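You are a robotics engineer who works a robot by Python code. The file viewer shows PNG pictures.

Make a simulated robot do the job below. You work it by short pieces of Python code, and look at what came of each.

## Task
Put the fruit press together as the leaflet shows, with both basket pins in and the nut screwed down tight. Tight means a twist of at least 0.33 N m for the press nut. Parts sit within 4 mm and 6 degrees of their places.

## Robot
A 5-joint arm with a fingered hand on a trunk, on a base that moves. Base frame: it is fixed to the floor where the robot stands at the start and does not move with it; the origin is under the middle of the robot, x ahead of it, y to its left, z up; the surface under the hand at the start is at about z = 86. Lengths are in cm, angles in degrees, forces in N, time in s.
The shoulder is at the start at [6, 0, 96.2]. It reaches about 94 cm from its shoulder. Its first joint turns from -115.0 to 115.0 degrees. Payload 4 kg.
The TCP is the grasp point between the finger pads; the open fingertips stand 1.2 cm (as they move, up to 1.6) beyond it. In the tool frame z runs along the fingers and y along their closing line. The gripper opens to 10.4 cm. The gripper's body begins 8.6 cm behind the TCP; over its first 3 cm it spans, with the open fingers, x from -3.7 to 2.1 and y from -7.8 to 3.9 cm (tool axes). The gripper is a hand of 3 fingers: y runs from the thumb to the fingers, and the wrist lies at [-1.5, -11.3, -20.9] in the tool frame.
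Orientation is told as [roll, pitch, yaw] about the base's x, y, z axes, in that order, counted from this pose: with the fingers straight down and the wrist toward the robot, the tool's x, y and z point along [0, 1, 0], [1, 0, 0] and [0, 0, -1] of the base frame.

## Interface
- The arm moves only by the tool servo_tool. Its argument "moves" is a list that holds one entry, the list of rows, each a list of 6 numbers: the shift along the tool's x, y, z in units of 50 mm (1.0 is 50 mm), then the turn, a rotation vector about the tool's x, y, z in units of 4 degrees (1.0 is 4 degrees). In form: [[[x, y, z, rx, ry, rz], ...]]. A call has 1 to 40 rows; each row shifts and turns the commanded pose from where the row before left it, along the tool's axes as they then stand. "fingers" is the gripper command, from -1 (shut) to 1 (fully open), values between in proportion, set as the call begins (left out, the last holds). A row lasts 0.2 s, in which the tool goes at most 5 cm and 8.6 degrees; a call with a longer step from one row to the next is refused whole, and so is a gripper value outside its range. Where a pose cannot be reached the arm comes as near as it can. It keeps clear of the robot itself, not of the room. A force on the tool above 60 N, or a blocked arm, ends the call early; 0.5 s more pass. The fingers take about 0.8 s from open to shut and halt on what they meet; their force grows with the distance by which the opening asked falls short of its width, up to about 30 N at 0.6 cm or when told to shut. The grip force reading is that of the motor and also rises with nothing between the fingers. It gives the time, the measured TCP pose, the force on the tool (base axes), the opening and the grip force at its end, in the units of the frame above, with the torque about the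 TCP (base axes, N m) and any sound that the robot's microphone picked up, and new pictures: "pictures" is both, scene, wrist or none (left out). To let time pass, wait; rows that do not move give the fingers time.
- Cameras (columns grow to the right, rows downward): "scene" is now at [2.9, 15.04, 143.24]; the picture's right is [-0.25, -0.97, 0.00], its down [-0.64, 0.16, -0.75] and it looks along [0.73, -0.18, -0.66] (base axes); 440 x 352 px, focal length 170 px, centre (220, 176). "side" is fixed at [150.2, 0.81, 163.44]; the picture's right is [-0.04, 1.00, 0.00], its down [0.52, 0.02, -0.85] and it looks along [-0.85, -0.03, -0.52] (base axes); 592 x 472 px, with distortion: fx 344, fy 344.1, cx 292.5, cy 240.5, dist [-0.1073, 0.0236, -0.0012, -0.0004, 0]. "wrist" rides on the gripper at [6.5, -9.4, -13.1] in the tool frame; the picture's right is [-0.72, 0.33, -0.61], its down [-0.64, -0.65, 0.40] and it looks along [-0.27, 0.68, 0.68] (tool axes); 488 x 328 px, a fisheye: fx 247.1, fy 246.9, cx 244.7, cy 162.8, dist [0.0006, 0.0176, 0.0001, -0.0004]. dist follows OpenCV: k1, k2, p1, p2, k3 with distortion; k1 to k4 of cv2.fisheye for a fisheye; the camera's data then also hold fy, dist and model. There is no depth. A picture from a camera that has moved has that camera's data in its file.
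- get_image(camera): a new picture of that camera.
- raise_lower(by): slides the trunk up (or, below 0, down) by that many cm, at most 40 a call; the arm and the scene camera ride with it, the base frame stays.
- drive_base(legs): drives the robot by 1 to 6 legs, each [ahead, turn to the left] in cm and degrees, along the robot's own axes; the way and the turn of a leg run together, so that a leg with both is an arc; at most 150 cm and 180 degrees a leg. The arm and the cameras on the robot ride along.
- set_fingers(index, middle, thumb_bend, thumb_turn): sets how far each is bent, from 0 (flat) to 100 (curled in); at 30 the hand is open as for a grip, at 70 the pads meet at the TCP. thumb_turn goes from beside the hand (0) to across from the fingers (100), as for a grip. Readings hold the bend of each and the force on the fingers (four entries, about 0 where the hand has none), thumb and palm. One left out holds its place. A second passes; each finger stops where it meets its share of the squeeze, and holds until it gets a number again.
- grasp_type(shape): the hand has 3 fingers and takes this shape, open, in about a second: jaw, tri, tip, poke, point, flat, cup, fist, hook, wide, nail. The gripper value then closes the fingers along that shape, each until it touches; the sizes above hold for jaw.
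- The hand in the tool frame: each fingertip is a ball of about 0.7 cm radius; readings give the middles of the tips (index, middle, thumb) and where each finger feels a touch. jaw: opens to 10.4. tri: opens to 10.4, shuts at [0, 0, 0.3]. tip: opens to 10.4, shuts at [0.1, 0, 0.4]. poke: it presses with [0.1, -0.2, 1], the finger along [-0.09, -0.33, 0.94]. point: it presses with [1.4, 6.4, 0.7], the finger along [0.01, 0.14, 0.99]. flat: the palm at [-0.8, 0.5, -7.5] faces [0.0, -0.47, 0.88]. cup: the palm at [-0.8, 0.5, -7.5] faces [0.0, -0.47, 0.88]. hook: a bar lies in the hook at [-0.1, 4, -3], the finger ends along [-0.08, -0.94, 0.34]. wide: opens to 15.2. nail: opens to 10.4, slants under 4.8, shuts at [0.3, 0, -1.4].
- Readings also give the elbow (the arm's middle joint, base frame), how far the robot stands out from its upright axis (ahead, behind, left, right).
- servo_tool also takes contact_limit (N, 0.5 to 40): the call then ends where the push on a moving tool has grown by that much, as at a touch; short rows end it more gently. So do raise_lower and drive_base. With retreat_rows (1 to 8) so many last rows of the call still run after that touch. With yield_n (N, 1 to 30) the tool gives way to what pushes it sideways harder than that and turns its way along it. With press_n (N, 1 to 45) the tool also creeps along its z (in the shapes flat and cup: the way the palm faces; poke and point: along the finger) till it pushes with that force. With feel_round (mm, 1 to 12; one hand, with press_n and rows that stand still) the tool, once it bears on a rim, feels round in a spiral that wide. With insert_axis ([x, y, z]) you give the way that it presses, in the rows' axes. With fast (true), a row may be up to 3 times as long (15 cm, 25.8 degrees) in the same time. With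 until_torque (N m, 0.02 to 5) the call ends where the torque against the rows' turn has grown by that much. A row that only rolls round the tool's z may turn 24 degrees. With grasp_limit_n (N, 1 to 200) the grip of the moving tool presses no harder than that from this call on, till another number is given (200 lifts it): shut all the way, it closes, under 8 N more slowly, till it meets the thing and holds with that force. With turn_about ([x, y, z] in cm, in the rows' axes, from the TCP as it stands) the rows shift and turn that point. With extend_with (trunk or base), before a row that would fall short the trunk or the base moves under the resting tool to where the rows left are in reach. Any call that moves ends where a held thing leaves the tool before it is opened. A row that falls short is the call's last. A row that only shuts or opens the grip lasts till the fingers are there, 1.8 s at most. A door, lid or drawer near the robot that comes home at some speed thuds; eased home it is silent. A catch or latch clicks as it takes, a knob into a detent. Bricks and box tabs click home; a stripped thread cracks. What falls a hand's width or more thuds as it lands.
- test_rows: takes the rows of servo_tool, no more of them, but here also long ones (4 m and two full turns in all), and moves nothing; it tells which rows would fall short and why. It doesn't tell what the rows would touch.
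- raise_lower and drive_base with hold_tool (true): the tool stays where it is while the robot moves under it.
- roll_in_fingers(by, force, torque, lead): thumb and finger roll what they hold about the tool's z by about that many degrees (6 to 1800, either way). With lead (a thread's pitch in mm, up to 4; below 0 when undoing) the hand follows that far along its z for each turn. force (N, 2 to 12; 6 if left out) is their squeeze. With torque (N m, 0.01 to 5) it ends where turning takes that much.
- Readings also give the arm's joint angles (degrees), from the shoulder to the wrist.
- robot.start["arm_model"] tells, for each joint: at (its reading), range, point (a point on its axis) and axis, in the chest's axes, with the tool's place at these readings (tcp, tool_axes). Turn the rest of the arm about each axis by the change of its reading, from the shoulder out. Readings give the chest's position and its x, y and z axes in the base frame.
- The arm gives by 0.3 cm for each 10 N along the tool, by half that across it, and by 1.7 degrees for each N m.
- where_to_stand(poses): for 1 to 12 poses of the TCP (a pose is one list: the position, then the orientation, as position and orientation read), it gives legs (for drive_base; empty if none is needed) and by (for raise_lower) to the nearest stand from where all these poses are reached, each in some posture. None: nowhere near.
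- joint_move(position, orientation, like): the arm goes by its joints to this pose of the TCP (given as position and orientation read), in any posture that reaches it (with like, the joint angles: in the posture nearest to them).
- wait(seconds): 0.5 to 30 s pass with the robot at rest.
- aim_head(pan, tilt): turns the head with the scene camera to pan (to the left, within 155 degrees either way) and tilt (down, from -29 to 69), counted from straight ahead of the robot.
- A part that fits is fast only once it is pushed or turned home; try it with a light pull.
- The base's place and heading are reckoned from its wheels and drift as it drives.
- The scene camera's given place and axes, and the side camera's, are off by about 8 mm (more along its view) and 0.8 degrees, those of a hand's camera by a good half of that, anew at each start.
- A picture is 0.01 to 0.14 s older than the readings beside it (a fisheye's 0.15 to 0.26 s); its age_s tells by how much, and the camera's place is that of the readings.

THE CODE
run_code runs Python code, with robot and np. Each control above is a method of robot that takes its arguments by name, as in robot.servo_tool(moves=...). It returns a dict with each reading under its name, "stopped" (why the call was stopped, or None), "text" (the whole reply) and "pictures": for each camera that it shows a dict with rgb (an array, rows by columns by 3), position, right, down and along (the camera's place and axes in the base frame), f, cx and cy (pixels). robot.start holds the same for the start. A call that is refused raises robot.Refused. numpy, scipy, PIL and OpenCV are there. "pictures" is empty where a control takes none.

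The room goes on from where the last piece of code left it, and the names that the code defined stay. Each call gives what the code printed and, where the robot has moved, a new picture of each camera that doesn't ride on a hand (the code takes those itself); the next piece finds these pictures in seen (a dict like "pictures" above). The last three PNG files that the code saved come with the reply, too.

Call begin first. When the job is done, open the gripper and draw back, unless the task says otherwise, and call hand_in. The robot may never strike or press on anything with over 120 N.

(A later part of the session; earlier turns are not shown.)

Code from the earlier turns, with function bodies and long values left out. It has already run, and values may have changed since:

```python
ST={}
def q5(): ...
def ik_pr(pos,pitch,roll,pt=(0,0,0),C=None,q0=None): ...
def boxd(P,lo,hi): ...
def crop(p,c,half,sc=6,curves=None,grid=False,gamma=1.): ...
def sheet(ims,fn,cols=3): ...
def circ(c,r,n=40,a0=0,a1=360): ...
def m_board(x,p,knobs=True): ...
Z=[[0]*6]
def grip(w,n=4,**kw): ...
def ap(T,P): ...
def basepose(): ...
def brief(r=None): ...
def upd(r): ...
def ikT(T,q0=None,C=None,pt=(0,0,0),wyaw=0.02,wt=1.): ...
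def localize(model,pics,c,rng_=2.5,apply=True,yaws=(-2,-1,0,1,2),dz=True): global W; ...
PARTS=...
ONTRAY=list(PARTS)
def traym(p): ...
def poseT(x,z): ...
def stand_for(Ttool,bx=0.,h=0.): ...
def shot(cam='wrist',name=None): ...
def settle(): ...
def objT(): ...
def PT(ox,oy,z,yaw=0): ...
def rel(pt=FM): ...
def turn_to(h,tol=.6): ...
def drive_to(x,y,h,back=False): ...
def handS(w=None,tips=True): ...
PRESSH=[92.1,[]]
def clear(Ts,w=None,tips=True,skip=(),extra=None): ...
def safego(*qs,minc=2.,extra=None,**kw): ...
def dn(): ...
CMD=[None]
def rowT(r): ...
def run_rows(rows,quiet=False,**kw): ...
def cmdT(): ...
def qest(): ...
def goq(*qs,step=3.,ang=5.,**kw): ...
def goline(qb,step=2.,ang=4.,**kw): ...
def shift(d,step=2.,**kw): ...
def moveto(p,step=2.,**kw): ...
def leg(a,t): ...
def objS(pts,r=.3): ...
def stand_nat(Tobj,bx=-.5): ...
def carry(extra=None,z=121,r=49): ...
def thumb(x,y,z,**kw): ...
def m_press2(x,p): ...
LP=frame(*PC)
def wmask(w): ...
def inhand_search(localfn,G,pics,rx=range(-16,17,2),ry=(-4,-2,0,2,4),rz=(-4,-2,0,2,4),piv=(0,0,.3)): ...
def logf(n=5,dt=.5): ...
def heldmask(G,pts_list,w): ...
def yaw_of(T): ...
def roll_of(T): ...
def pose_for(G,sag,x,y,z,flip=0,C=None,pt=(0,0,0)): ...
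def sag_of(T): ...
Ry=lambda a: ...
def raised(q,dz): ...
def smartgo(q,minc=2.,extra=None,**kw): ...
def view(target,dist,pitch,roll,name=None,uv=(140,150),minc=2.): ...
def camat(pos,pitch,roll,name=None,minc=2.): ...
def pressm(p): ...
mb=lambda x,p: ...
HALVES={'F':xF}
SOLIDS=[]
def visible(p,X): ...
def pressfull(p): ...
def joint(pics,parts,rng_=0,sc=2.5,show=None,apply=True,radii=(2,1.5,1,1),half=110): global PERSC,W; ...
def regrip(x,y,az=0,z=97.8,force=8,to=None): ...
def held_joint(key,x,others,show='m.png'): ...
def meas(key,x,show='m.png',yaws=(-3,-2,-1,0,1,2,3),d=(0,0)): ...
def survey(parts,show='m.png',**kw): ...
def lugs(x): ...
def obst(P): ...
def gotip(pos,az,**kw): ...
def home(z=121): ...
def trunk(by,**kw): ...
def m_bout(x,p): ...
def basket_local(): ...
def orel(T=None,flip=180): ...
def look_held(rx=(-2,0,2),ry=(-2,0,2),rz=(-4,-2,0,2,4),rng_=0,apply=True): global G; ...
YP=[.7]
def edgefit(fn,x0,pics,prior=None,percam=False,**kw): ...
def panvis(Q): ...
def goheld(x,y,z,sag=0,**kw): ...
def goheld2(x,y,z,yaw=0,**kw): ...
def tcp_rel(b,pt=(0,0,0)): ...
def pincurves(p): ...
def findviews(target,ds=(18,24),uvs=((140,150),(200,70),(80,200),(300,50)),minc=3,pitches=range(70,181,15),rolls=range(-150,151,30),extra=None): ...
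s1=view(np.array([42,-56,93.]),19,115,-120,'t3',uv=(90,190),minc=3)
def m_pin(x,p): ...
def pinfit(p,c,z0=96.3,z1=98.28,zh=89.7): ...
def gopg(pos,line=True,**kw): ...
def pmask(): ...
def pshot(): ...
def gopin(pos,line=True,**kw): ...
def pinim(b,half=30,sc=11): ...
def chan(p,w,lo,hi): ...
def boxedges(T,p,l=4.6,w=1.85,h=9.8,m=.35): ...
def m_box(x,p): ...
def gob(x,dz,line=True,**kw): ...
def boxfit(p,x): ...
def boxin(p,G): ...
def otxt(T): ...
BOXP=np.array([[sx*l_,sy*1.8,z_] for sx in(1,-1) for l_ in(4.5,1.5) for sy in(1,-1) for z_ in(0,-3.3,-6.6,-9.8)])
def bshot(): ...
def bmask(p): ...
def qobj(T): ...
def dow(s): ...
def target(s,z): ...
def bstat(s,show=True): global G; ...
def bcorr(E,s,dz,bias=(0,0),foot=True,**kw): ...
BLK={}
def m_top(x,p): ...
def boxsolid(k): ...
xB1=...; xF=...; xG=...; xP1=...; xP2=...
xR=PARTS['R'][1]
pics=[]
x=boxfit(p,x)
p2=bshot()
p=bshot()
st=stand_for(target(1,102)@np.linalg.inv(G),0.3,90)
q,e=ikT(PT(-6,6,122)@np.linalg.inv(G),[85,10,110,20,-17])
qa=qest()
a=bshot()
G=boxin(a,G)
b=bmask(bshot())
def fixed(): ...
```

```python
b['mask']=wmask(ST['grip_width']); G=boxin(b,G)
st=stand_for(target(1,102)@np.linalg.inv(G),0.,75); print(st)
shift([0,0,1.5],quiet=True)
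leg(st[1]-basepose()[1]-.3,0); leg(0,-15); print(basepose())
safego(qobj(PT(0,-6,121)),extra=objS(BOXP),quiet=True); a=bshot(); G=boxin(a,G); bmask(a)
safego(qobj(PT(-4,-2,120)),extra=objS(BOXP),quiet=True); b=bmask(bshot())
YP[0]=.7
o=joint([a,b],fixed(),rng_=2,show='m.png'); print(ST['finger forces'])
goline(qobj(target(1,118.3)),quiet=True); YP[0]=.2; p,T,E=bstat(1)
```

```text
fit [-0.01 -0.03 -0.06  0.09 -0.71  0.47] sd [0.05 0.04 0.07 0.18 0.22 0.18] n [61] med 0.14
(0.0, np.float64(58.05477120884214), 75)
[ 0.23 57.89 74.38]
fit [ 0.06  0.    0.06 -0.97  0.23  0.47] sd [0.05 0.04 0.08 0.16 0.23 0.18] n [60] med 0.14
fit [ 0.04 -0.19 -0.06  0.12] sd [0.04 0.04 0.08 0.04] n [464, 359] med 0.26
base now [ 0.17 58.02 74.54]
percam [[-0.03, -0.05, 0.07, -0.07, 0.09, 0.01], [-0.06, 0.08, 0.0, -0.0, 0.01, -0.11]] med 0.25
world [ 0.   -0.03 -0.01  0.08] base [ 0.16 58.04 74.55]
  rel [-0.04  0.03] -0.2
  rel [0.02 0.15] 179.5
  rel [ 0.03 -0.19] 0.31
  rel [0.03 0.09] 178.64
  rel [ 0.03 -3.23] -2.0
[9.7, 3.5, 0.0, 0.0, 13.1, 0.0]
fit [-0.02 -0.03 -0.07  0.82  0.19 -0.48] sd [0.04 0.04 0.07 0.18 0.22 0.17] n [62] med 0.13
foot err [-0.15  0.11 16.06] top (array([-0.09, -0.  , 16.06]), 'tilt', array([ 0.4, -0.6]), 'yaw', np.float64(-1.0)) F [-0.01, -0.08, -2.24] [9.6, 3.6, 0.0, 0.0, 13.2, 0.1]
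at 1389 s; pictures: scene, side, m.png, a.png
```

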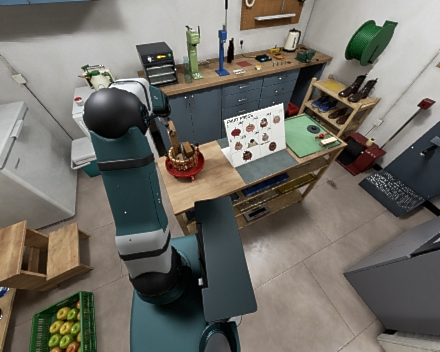

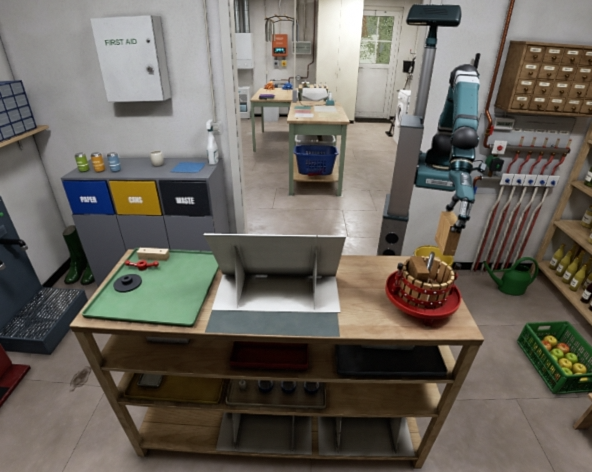

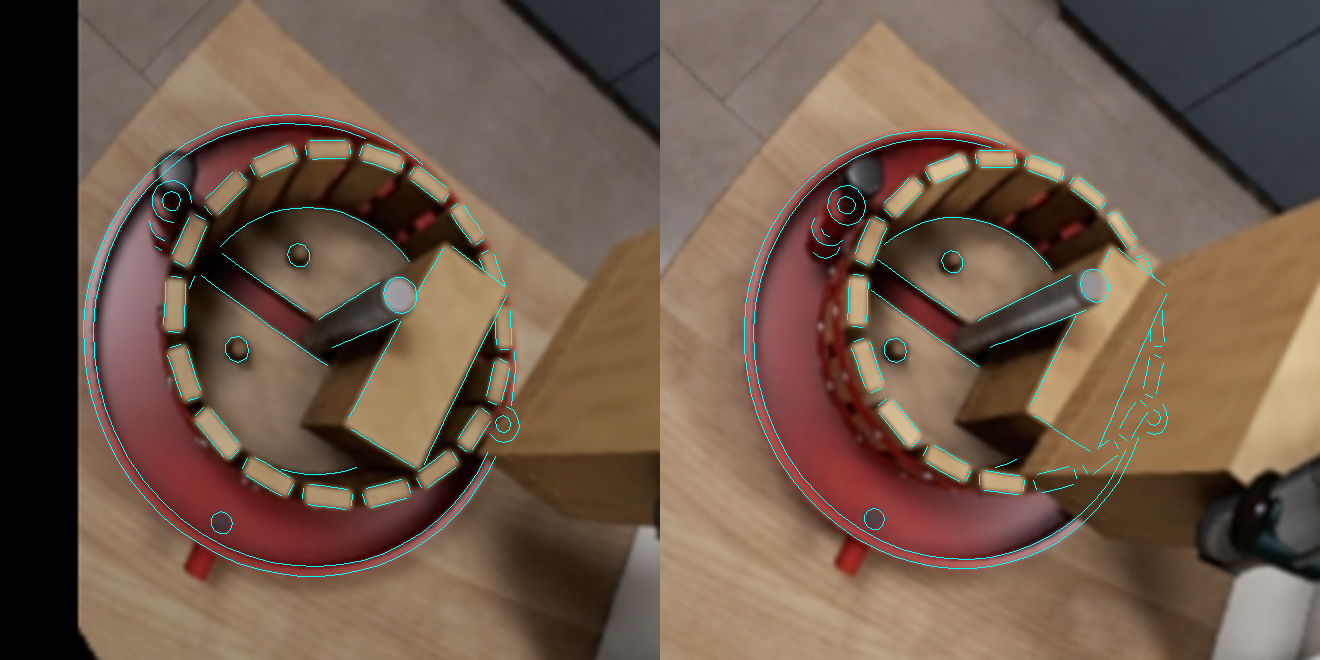

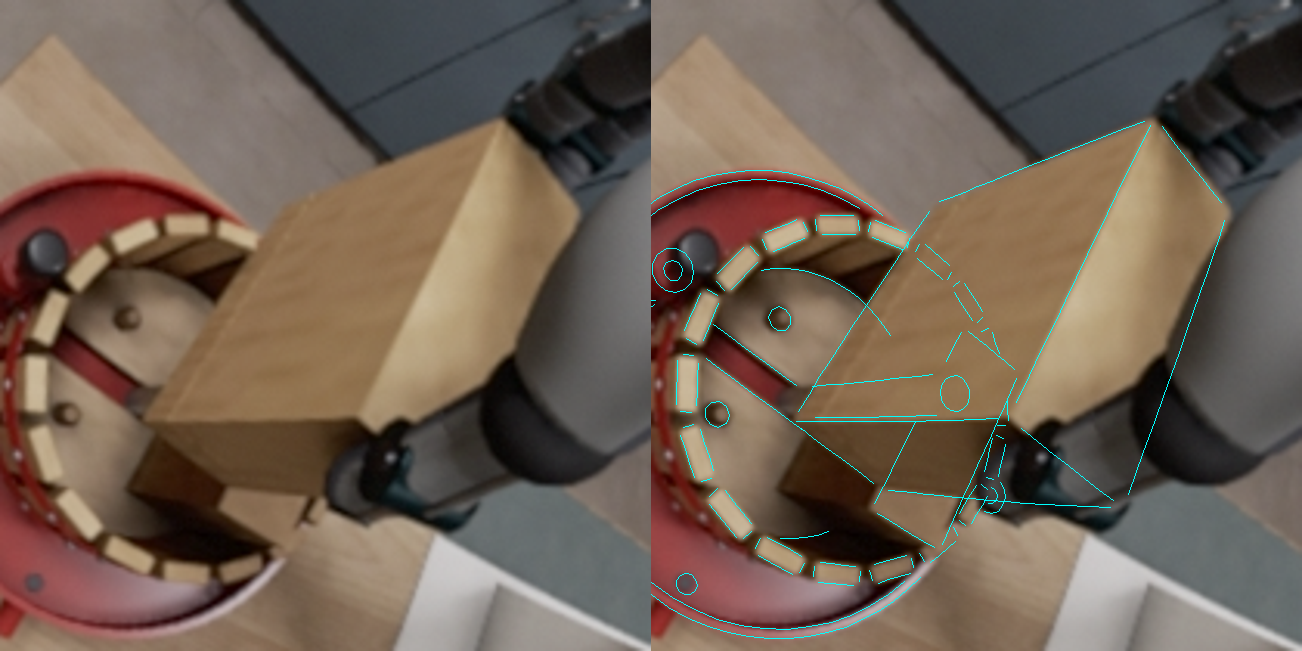

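```python
shift([0,1.5,1],quiet=True); leg(-1.5,0)
goline(qobj(target(1,118.3)),quiet=True); YP[0]=.2; p,T,E=bstat(1,show=False)
bcorr(E,1,-(E[2,3]-8.6),bias=(0,-.12),step=.8,contact_limit=3); p,T,E=bstat(1)
```

```text
fit [ 0.01 -0.   -0.04 -0.37 -0.16 -0.18] sd [0.05 0.04 0.08 0.18 0.24 0.18] n [61] med 0.15
foot err [ 0.09 -0.06 15.99] top (array([ 0.1 ,  0.03, 15.99]), 'tilt', array([0.1, 0.5]), 'yaw', np.float64(1.2)) F [0.27, 0.01, -2.37] [9.2, 3.9, 0.0, 0.0, 13.1, 0.1]
t 1396.4 pos [ 62.81  45.02 110.13] ori [-12.1  -0.9  -0.6] F [0.3, -0.7, -3.2] M [-0.01, -0.02, 0.0] w 8.67 gf 13.9 q [ 90.1  33.5  95.6  11.3 -19.1] stop: None 
   meas-cmd [ 0.02  0.2  -0.24] [ 0.03  0.39 -0.01]
fit [-0.02 -0.    0.03  0.83  0.3   0.06] sd [0.04 0.04 0.07 0.16 0.22 0.16] n [60] med 0.12
foot err [-0.15  0.03  8.63] top (array([-0.1 , -0.02,  8.63]), 'tilt', array([ 0.3, -0.3]), 'yaw', np.float64(1.1)) F [0.5, 0.22, -1.89] [9.2, 3.8, 0.1, 0.0, 13.0, 0.0]
at 1397 s; pictures: scene, side, a.png
```

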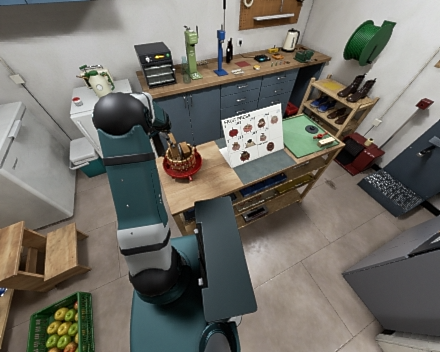

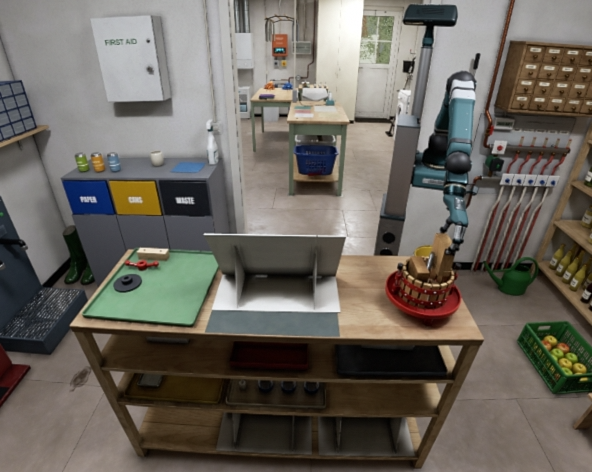

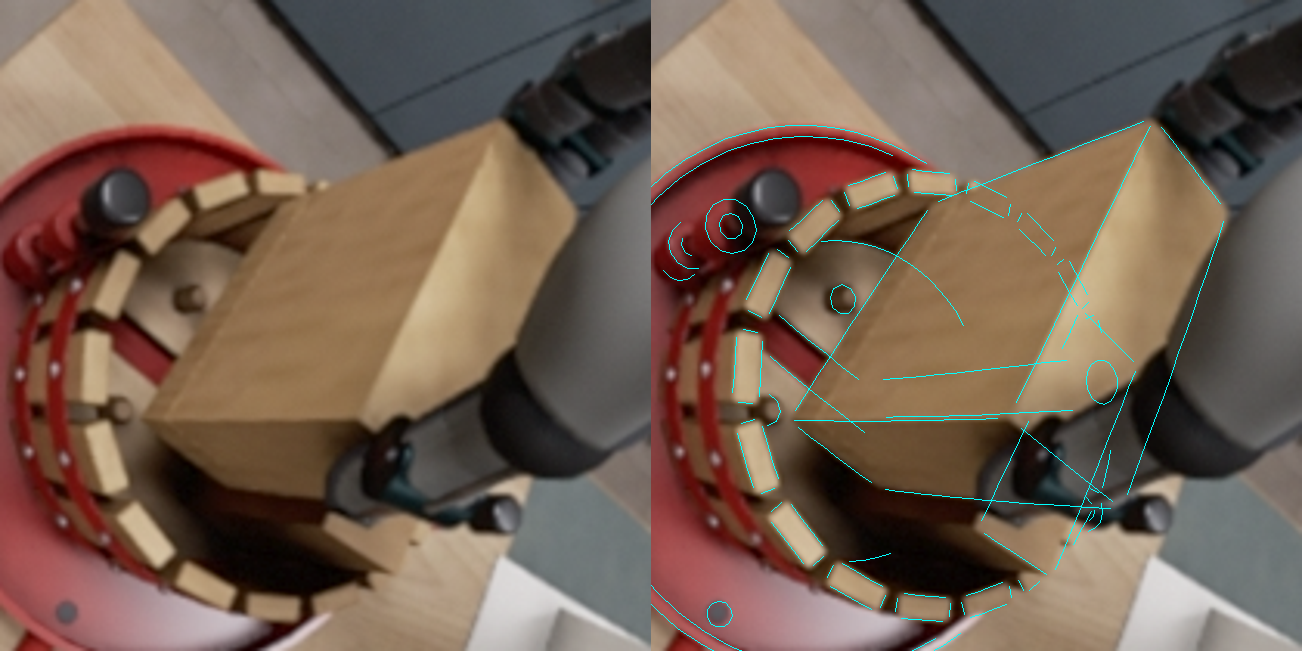

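```python
_bshot=bshot
def bshot():
    p=_bshot(); p['vis']=(lambda X,p=p:visible(p,X)); return p
bcorr(E,1,-6.4,bias=(0,-.08),step=.5,contact_limit=2.5); p,T,E=bstat(1)
```

```text
t 1400.5 pos [ 62.86  44.9  103.96] ori [-12.2  -0.8  -0.7] F [0.5, 1.2, -3.7] M [0.0, -0.04, -0.01] w 8.67 gf 14.3 q [ 90.3  40.   96.4   4.1 -19.2] stop: None 
   meas-cmd [-0.01  0.1  -0.01] [-0.07  0.49  0.05]
fit [ 0.03 -0.05 -0.07  0.08 -0.44  0.29] sd [0.05 0.04 0.07 0.21 0.29 0.23] n [41] med 0.11
foot err [ 0.11 -0.1   2.33] top (array([ 0.03, -0.22,  2.33]), 'tilt', array([-0.4, -0.7]), 'yaw', np.float64(2.0)) F [0.32, -0.17, -2.46] [9.2, 3.8, 0.1, 0.1, 13.0, 0.0]
at 1401 s; pictures: scene, side, a.png
```

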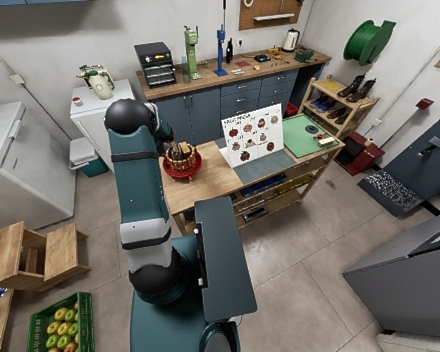

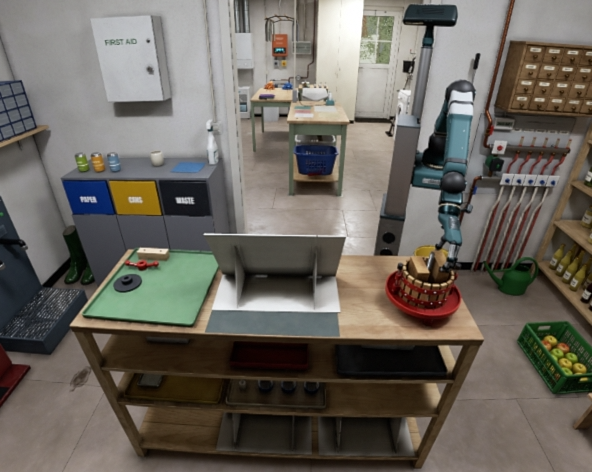

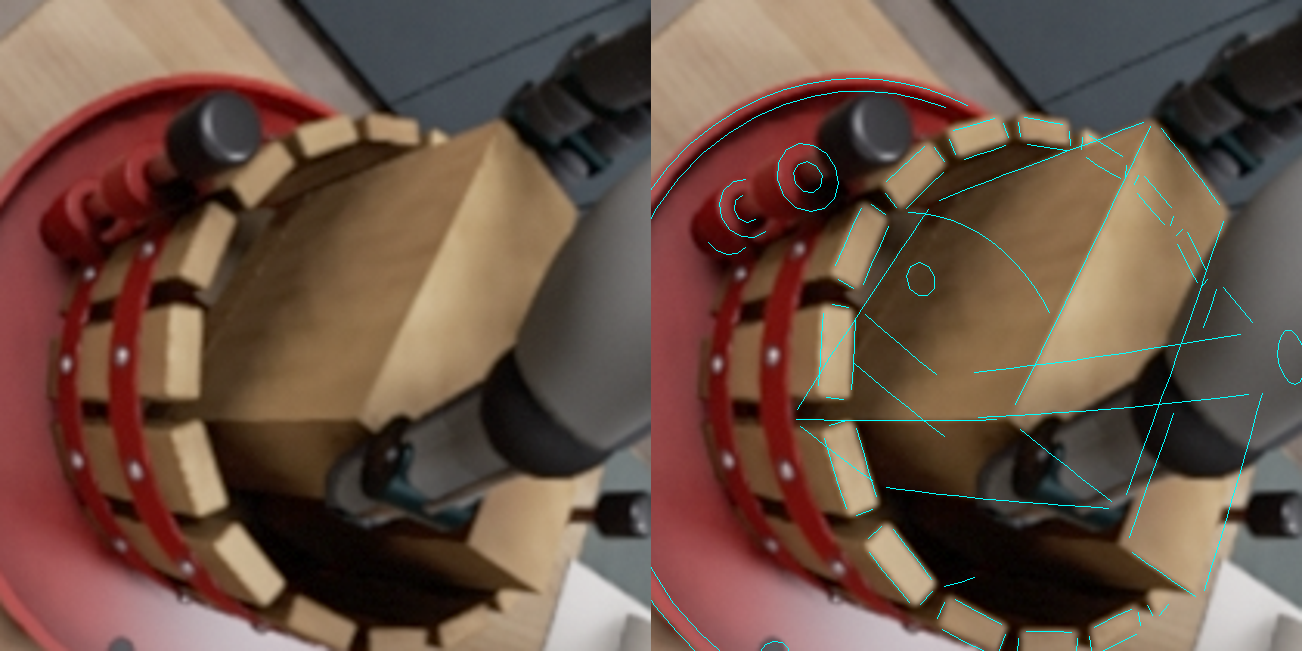

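```python
shift([-.05,.12,0],quiet=True)
shift([0,0,-1.3],step=.15,contact_limit=4); st=ST['stopped']; p,T,E=bstat(1,show=False)
if not st and ST['mean force'][2]<0:
    shift([0,0,-E[2,3]-.2],step=.12,contact_limit=5); p,T,E=bstat(1)
```

```text
t 1403.7 pos [ 62.62  44.68 102.59] ori [-12.1  -0.9  -0.4] F [0.3, -0.6, -1.9] M [-0.01, -0.02, -0.02] w 8.71 gf 13.9 q [ 90.2  41.4  96.5   2.5 -19.1] stop: None 
   meas-cmd [-0.    0.01 -0.08] [ 0.02  0.39 -0.03]
fit [ 0.01  0.04  0.07 -0.71 -0.03  0.19] sd [0.05 0.05 0.08 0.28 0.33 0.28] n [33] med 0.14
foot err [ 0.06 -0.18  1.08] top (array([-0.01, -0.12,  1.08]), 'tilt', array([-0.4,  0.4]), 'yaw', np.float64(1.6)) F [0.13, -0.25, -2.03] [9.2, 3.7, 0.0, 0.0, 12.9, 0.0]
t 1406.6 pos [ 62.75  44.73 101.51] ori [-12.2  -0.9  -0.6] F [-0.7, 1.2, 2.1] M [-0.02, 0.05, -0.06] w 8.66 gf 13.5 q [ 90.2  42.9  96.    1.6 -19.1] stop: None 
   meas-cmd [ 0.07 -0.11  0.11] [-0.07  0.39 -0.04]
fit [-0.03  0.03  0.1  -0.36  0.04  0.19] sd [0.05 0.05 0.1  0.66 0.49 0.34] n [26] med 0.18
foot err [ 0.18 -0.28  0.08] top (array([ 0.12, -0.17,  0.08]), 'tilt', array([-0.4,  0.7]), 'yaw', np.float64(1.7)) F [-0.38, 1.26, 2.19] [9.0, 4.0, 0.1, 0.1, 12.8, 0.0]
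at 1407 s; pictures: scene, side, a.png
```

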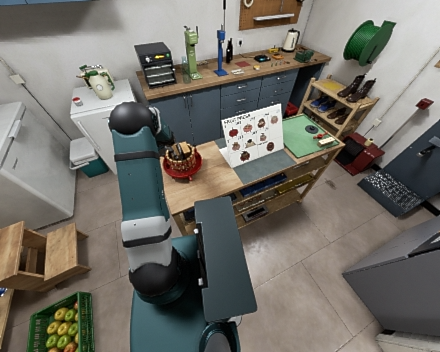

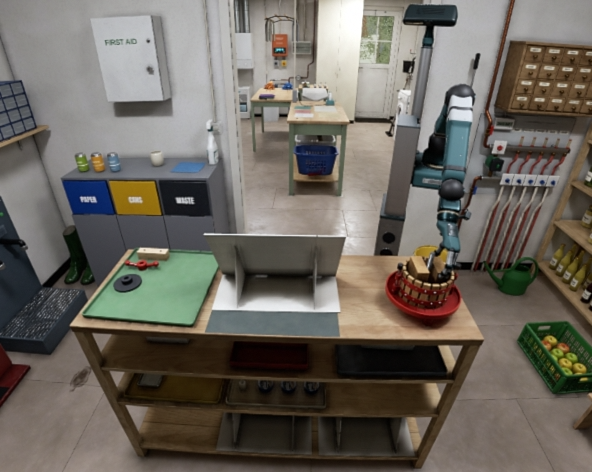

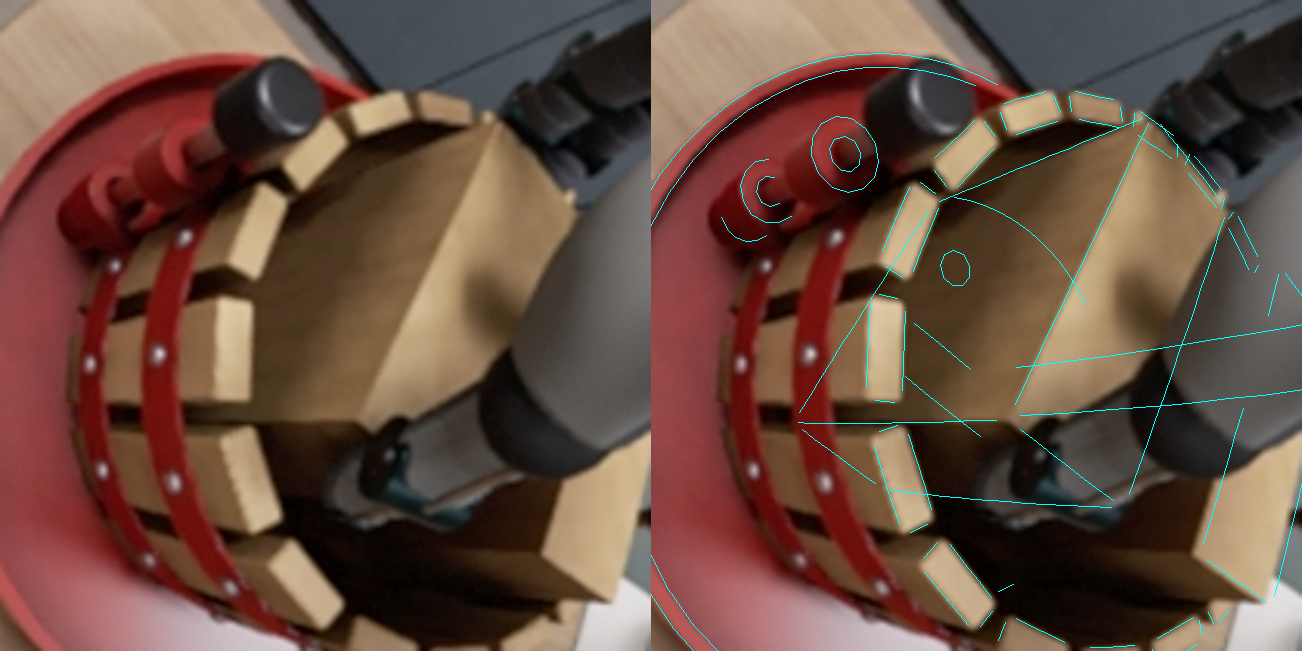

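```python
shift([0,0.05,.15],quiet=True,step=.1)
upd(robot.servo_tool(moves=[Z*6],fingers=.36)); print(ST['grip_width'],ST['finger forces'],ST['contact_force'])
shift([0,0,3],step=.6,contact_limit=3); 
shift([0,0,9],quiet=True)
upd(robot.grasp_type(shape='jaw')); CMD[0]=None
xB2=np.r_[target(1,102)[:2,3],-1.,102.3,4.5,1.8]; BLK['B2']=xB2; SOLIDS.append(boxsolid('B2'))
YP[0]=.5
a=view((62.9,41.4,96),31,168,0,'c1'); b=camat(LP((-3,7,126)),160,0,'c2'); c=camat(LP((-12,4,122)),145,0,'c3')
xF,xG,xB1,xB2=joint([a,b,c],[(mb,xF,(0,1,2)),(mb,xG,(0,1,2)),(m_top,xB1,(0,1,2,3,4,5)),(m_top,xB2,(0,1,2,3,4,5))],show='m.png'); print(xB1,xB2); BLK['B1']=xB1; BLK['B2']=xB2
```

```text
10.47 [0.1, 0.0, 0.1, 0.0, 0.0, 0.0] [0.6, -0.3, 0.2]
t 1411.3 pos [ 62.72  44.76 104.6 ] ori [-12.2  -0.9  -0.7] F [0.9, 0.8, 0.2] M [0.0, 0.01, -0.01] w 10.47 gf 0.1 q [ 90.2  39.2  96.6   4.6 -19.2] stop: None 
   meas-cmd [ 0.01 -0.09  0.05] [-0.07  0.39 -0.09]
percam [[0.07, 0.0, 0.04, -0.08, 0.05, -0.04], [-0.07, -0.08, -0.02, -0.25, 0.15, -0.14], [0.02, 0.07, -0.02, 0.08, 0.03, -0.04]] med 0.22
world [-0.23  0.03 -0.22  0.01] base [-0.3  55.97 74.57]
  rel [ 0.01 -0.02] -0.01
  rel [0.07 0.12] -179.96
  rel [ 0.09 -3.27] -1.51
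  rel [0.1 3.1] -1.68
[ 63.06  38.15  -0.29 102.19   4.53   1.85] [ 62.93  44.52  -0.46 102.23   4.54   1.86]
at 1423 s; pictures: scene, side, m.png
```

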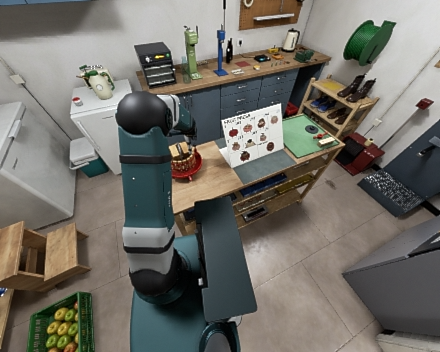

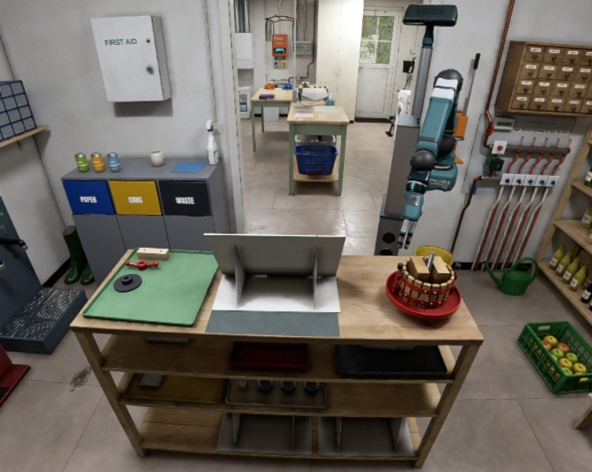

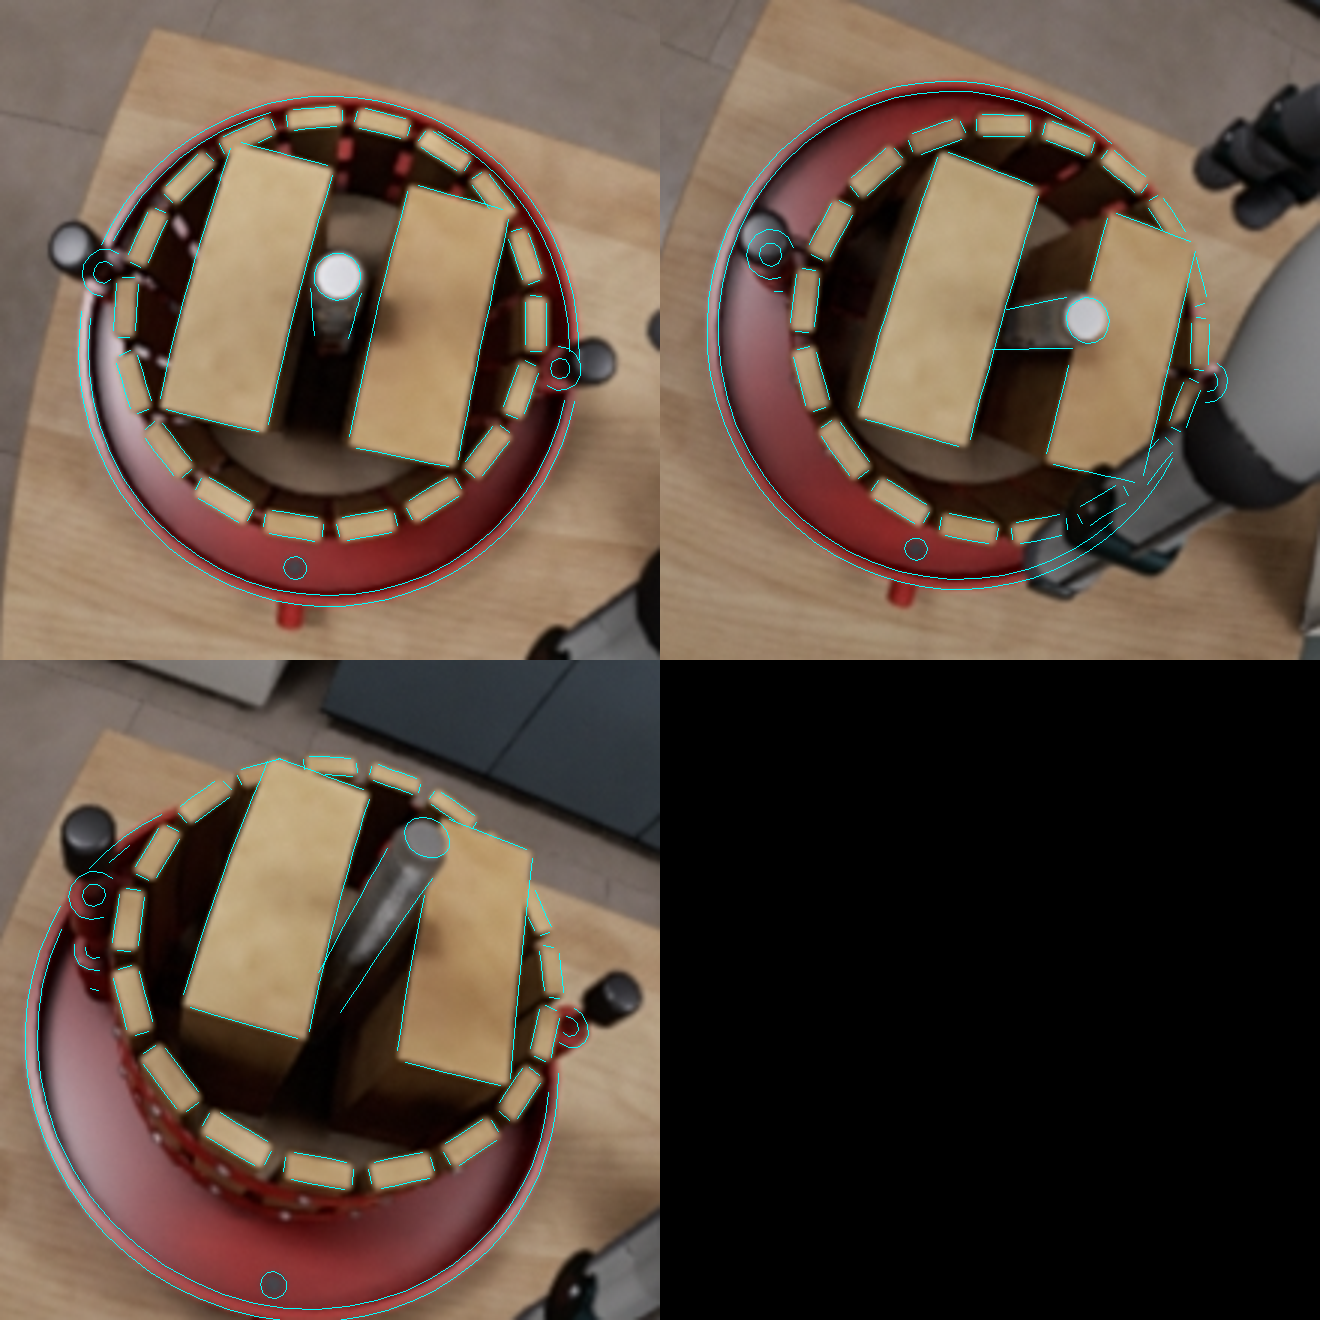

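```python
BLK['B1']=xB1; BLK['B2']=xB2; HALVES['F']=xF; HALVES['G']=xG; PRESSH[1][-1]=(6.9,102.3)
def fixed(): return [(mb,xF,()),(mb,xG,())]+[(m_top,x,()) for x in BLK.values()]
# fold with the arm staying over the bench side, then back along the bench
q,e=ik_pr(np.array([47.,52,122]),143,0,q0=qest()); smartgo(q,quiet=True)
turn_to(89.5); b_=basepose(); leg(-(b_[1]-30),0); print(basepose())
home()
drive_to(0,-42,0,back=True)
upd(robot.aim_head(pan=-10,tilt=50))
a=view((55,-58,88),34,165,0,'t1'); b=view((55,-61,88),30,152,20,'t2')
localize(traym,[a,b],(53,-60),rng_=3.5)
sheet([crop(p,(53,-60,88),(110,110),3,curves=traym(p)) for p in(a,b)],'a.png',2)
```

```text
[-0.45 30.87 89.57]
base [ -0.38 -42.44   0.57] t 1449.5
fit [-0.65  0.8  -0.58 -0.07] sd [0.05 0.05 0.11 0.05] n [109, 108] med 0.29
base now [  0.1  -43.78   1.25]
at 1460 s; pictures: scene, side, a.png
```

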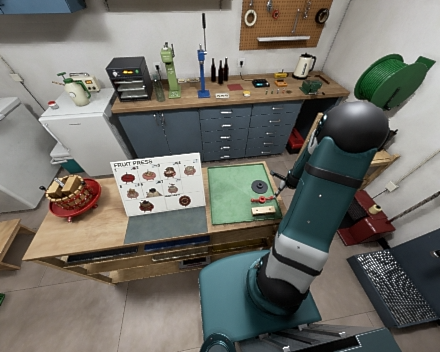

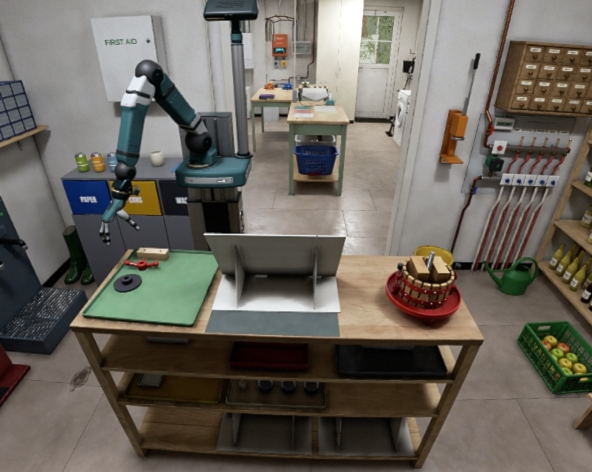

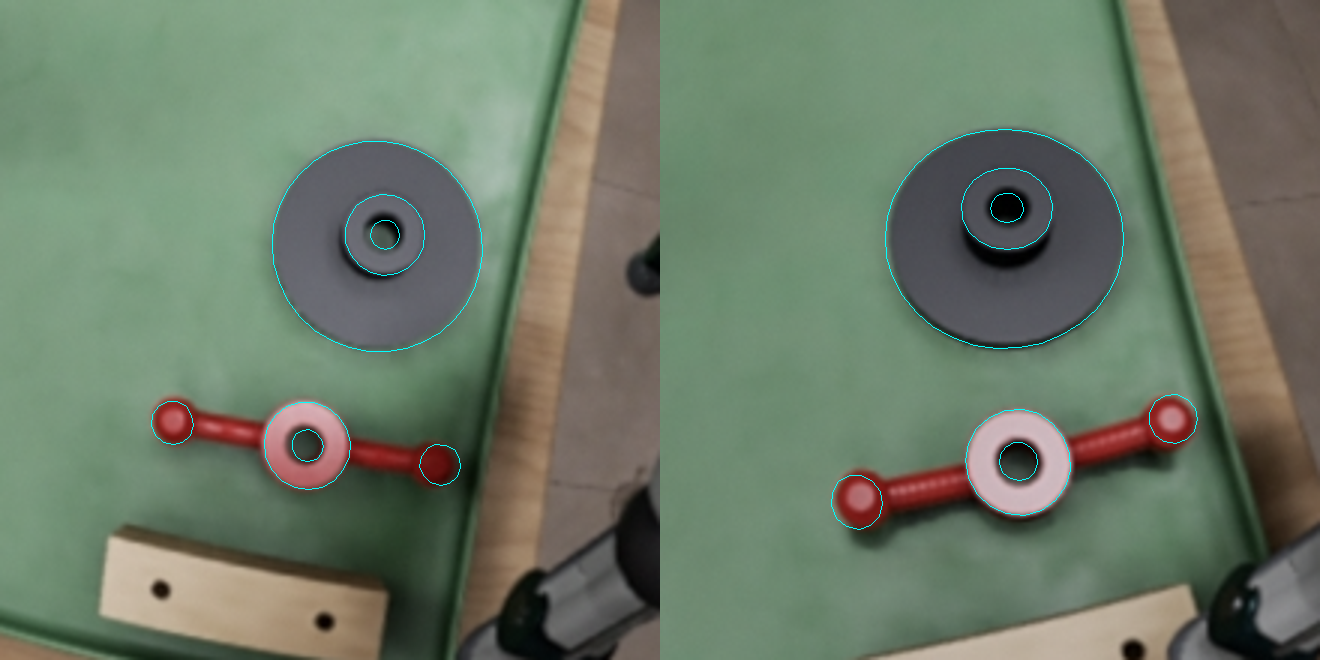

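```python
_obst1=obst
def obst(P):
    D=_obst1(P); D['holder']=boxd(P,(38.8,-64.2,86),(42.8,-52,90.2))
    if 'N' in ONTRAY: D['N']=np.minimum(boxd(P,(46.8,-66.7,86),(48.9,-52.7,90)),boxd(P,(45.9,-61.7,86),(49.8,-57.8,89)))
    if 'D' in ONTRAY: D['D']=np.hypot(np.maximum(np.linalg.norm(P[:,:2]-PARTS['D'][1][:2],axis=1)-1.9,0),np.maximum(P[:,2]-89,0))
    return D
o=findviews(np.array([49,-60,88.3]),ds=(16,21),uvs=((140,150),(200,70),(80,200),(70,100)),pitches=range(85,200,15),rolls=range(-165,166,30))
for t in o[:14]: print(t)
print()
for t in [t for t in o if abs(t[1])<115][:14]: print(t)
```

```text
(np.float64(11.0), 152, 21, 100, -105, (80, 200), 4.9, array([   4.,   68.,  140., -108., -105.]))
(np.float64(11.0), 173, 16, 100, -75, (200, 70), 3.0, array([ 27.,  64., 133., -97., -75.]))
(np.float64(11.0), 171, 21, 100, -75, (200, 70), 4.5, array([  29.,   64.,  141., -105.,  -75.]))
(np.float64(13.0), 162, 21, 100, -105, (140, 150), 3.5, array([  12.,   67.,  141., -108., -105.]))
(np.float64(16.0), 158, 16, 100, -75, (140, 150), 3.2, array([ 19.,  61., 135., -97., -75.]))
(np.float64(16.0), 158, 21, 100, -75, (140, 150), 9, array([  19.,   61.,  143., -105.,  -75.]))
(np.float64(20.0), 176, 16, 100, -105, (200, 70), 4.3, array([  21.,   62.,  134.,  -96., -105.]))
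(np.float64(20.0), 175, 21, 100, -105, (200, 70), 9, array([  22.,   61.,  142., -103., -105.]))
(np.float64(21.0), 156, 21, 100, -135, (70, 100), 4.3, array([   2.,   69.,  141., -110., -135.]))
(np.float64(22.0), 164, 21, 100, -15, (70, 100), 3.2, array([  40.,   64.,  143., -107.,  -15.]))
(np.float64(23.0), 146, 16, 100, -75, (80, 200), 3.0, array([ 14.,  57., 136., -93., -75.]))
(np.float64(23.0), 148, 21, 100, -75, (80, 200), 9, array([ 12.,  55., 145., -99., -75.]))
(np.float64(25.0), 150, 21, 115, -105, (80, 200), 4.8, array([   4.,   54.,  143.,  -81., -105.]))
(np.float64(26.0), 174, 16, 115, -75, (200, 70), 3.4, array([ 27.,  53., 133., -71., -75.]))

(np.float64(70.0), 94, 21, 160, -75, (80, 200), 3.8, array([ 12.,  45., 103.,  12., -75.]))
(np.float64(77.0), 74, 21, 160, -105, (70, 100), 3.6, array([   9.,   46.,  101.,   13., -105.]))
(np.float64(78.0), -107, 21, 160, -45, (70, 100), 4.7, array([ 31.,  47.,  98.,  16., -45.]))
(np.float64(80.0), 56, 21, 160, -45, (80, 200), 4.1, array([ 21.,  47.,  96.,  16., -45.]))
(np.float64(85.0), -9, 21, 160, -75, (70, 100), 4.9, array([ 20.,  49.,  92.,  19., -75.]))
(np.float64(85.0), -57, 21, 160, -15, (80, 200), 4.5, array([ 31.,  45., 102.,  12., -15.]))
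at 1460 s; pictures: none, as the robot has not moved
```

```python
def wshot():
    settle(); p=shot('wrist'); p['mask']=wmask(ST['grip_width']); return p
xD=np.array(PARTS['D'][1]); print(xD)
def m_plate(x,p):
    cx,cy,z1,R,z2,rh,ri,z0=x; c=np.array([cx,cy,0]); v=np.degrees(np.arctan2(p['position'][1]-cy,p['position'][0]-cx))
    return [circ((cx,cy,z1),R,30,v+95,v+265),circ((cx,cy,z0),R,26,v-70,v+70),circ((cx,cy,z2),rh,16,v+100,v+260),circ((cx,cy,z2),rh,12,v-60,v+60),circ((cx,cy,z1),rh,12,v-60,v+60),circ((cx,cy,z2),ri,16)]
grip(6,4); pics=[]
gopg([xD[0],xD[1],100],line=False,quiet=True); pics.append(wshot())
gopg([xD[0],xD[1],92],quiet=True); pics.append(wshot())
x=edgefit(m_plate,list(xD[:6])+[.8,86.6],pics+[a,b,s1],radii=(3,2,1.5,1),prior=[1,1,.5,.3,.5,.3,.3,.2],percam=True)
sheet([crop(p,(x[0],x[1],88),80,4,gamma=.6,curves=m_plate(x,p)) for p in pics]+[crop(p,(x[0],x[1],88),80,4,gamma=.6) for p in pics],'a.png',2); brief()
```

```text
[ 57.54 -61.48  86.97   5.1   88.98   1.83   0.67]
fit [ 57.49 -61.41  87.29   4.98  89.08   1.85   0.8   86.69] sd [0.04 0.04 0.07 0.02 0.06 0.01 0.01 0.07] n [98, 73, 106, 110, 100] med 0.2
t 1467.5 pos [ 57.72 -61.28  92.34] ori [  0.    0.  -20.3] F [0.3, 0.0, -0.7] M [-0.01, 0.01, -0.01] w 6.1 gf 0.2 q [ 21.3  45.8 113.3 -16.    0. ] stop: None
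at 1467 s; pictures: scene, side, a.png
```

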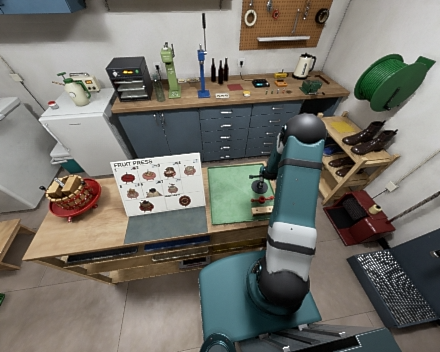

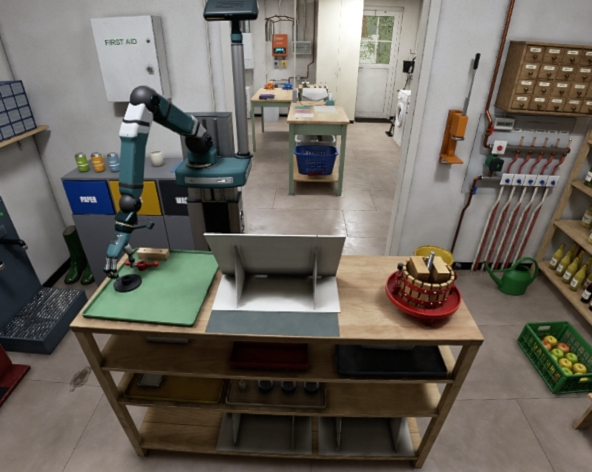

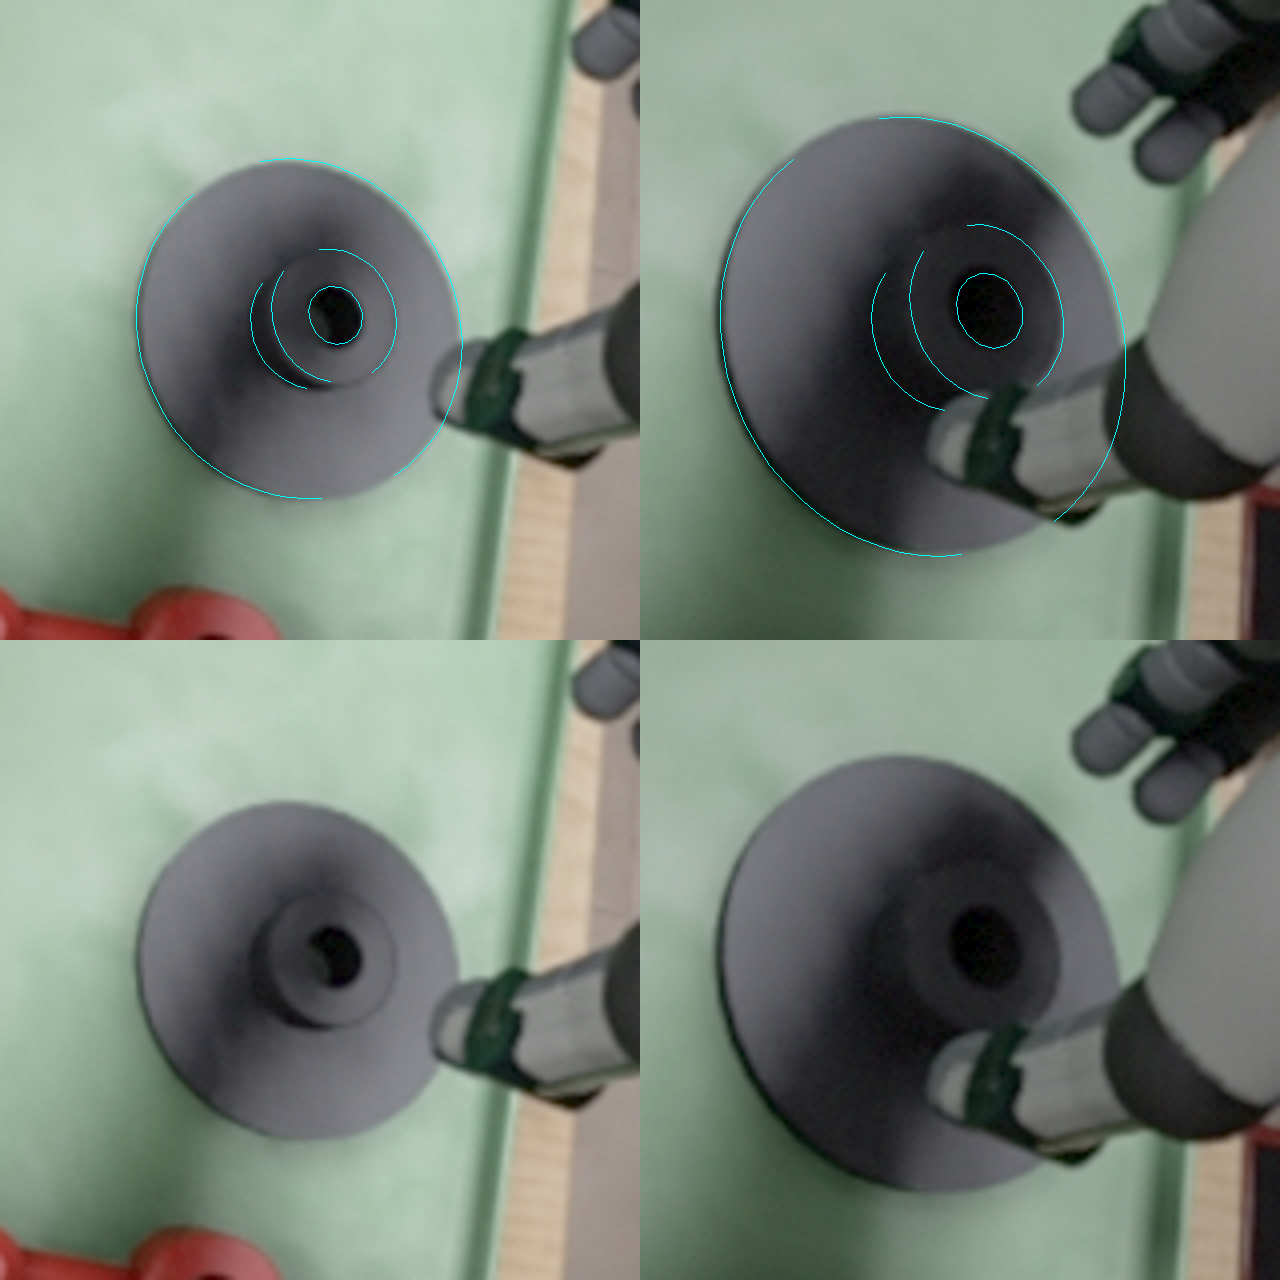

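```python
xDD=np.array([x[0],x[1],87.2,5.0,89.0,1.85,.8,86.6])
def platefit(p,x):
    f=lambda v,p:m_plate(np.r_[v[:2],x[2]+v[2],x[3],x[4]+v[2],x[5],x[6],x[7]+v[2]],p)
    v=edgefit(f,[x[0],x[1],0],[p],radii=(4,3,2,1.5),prior=[1,1,.15]); return np.r_[v[:2],x[7]+v[2]],f(v,p)
c,cv=platefit(pics[1],xDD); e=ap(np.linalg.inv(pics[1]['tcp']),c+[0,0,1.6]); print(e)
d=pics[1]['tcp'][:3,:3]@(e-[-.2,0,.35]); shift([d[0],d[1],0],step=.3,quiet=True); shift([0,0,d[2]+.05],step=.6,contact_limit=3)
p=wshot(); c,cv=platefit(p,xDD); e=ap(np.linalg.inv(p['tcp']),c+[0,0,1.6]); print(e,ST['mean force'],ST['finger forces'],ST['fingertips'])
sheet([crop(p,c,80,4,gamma=.6,curves=cv)],'a.png',2)
```

```text
fit [ 57.55 -61.35  -0.03] sd [0.02 0.01 0.03] n [80] med 0.19
[-0.21 -0.04  4.16]
t 1469.7 pos [ 57.55 -61.39  88.42] ori [ -0.1   0.  -20.3] F [0.2, -1.5, 2.4] M [-0.07, -0.03, -0.04] w 6.11 gf 0.0 q [ 21.4  51.7 111.1 -19.8  -0.1] stop: None 
   meas-cmd [-0.02 -0.12 -0.17] [-0.1   0.04  0.05]
fit [ 57.56 -61.45  -0.01] sd [0.02 0.01 0.04] n [56] med 0.15
[-0.13  0.02  0.34] [-0.15, -0.42, 1.81] [0.0, 1.6, 0.0, 0.0, 0.1, 0.1] [[0.67, 3.68, 0.43], [-1.07, 3.84, 0.39], [-0.01, -3.77, 0.36]]
at 1470 s; pictures: scene, side, a.png
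```

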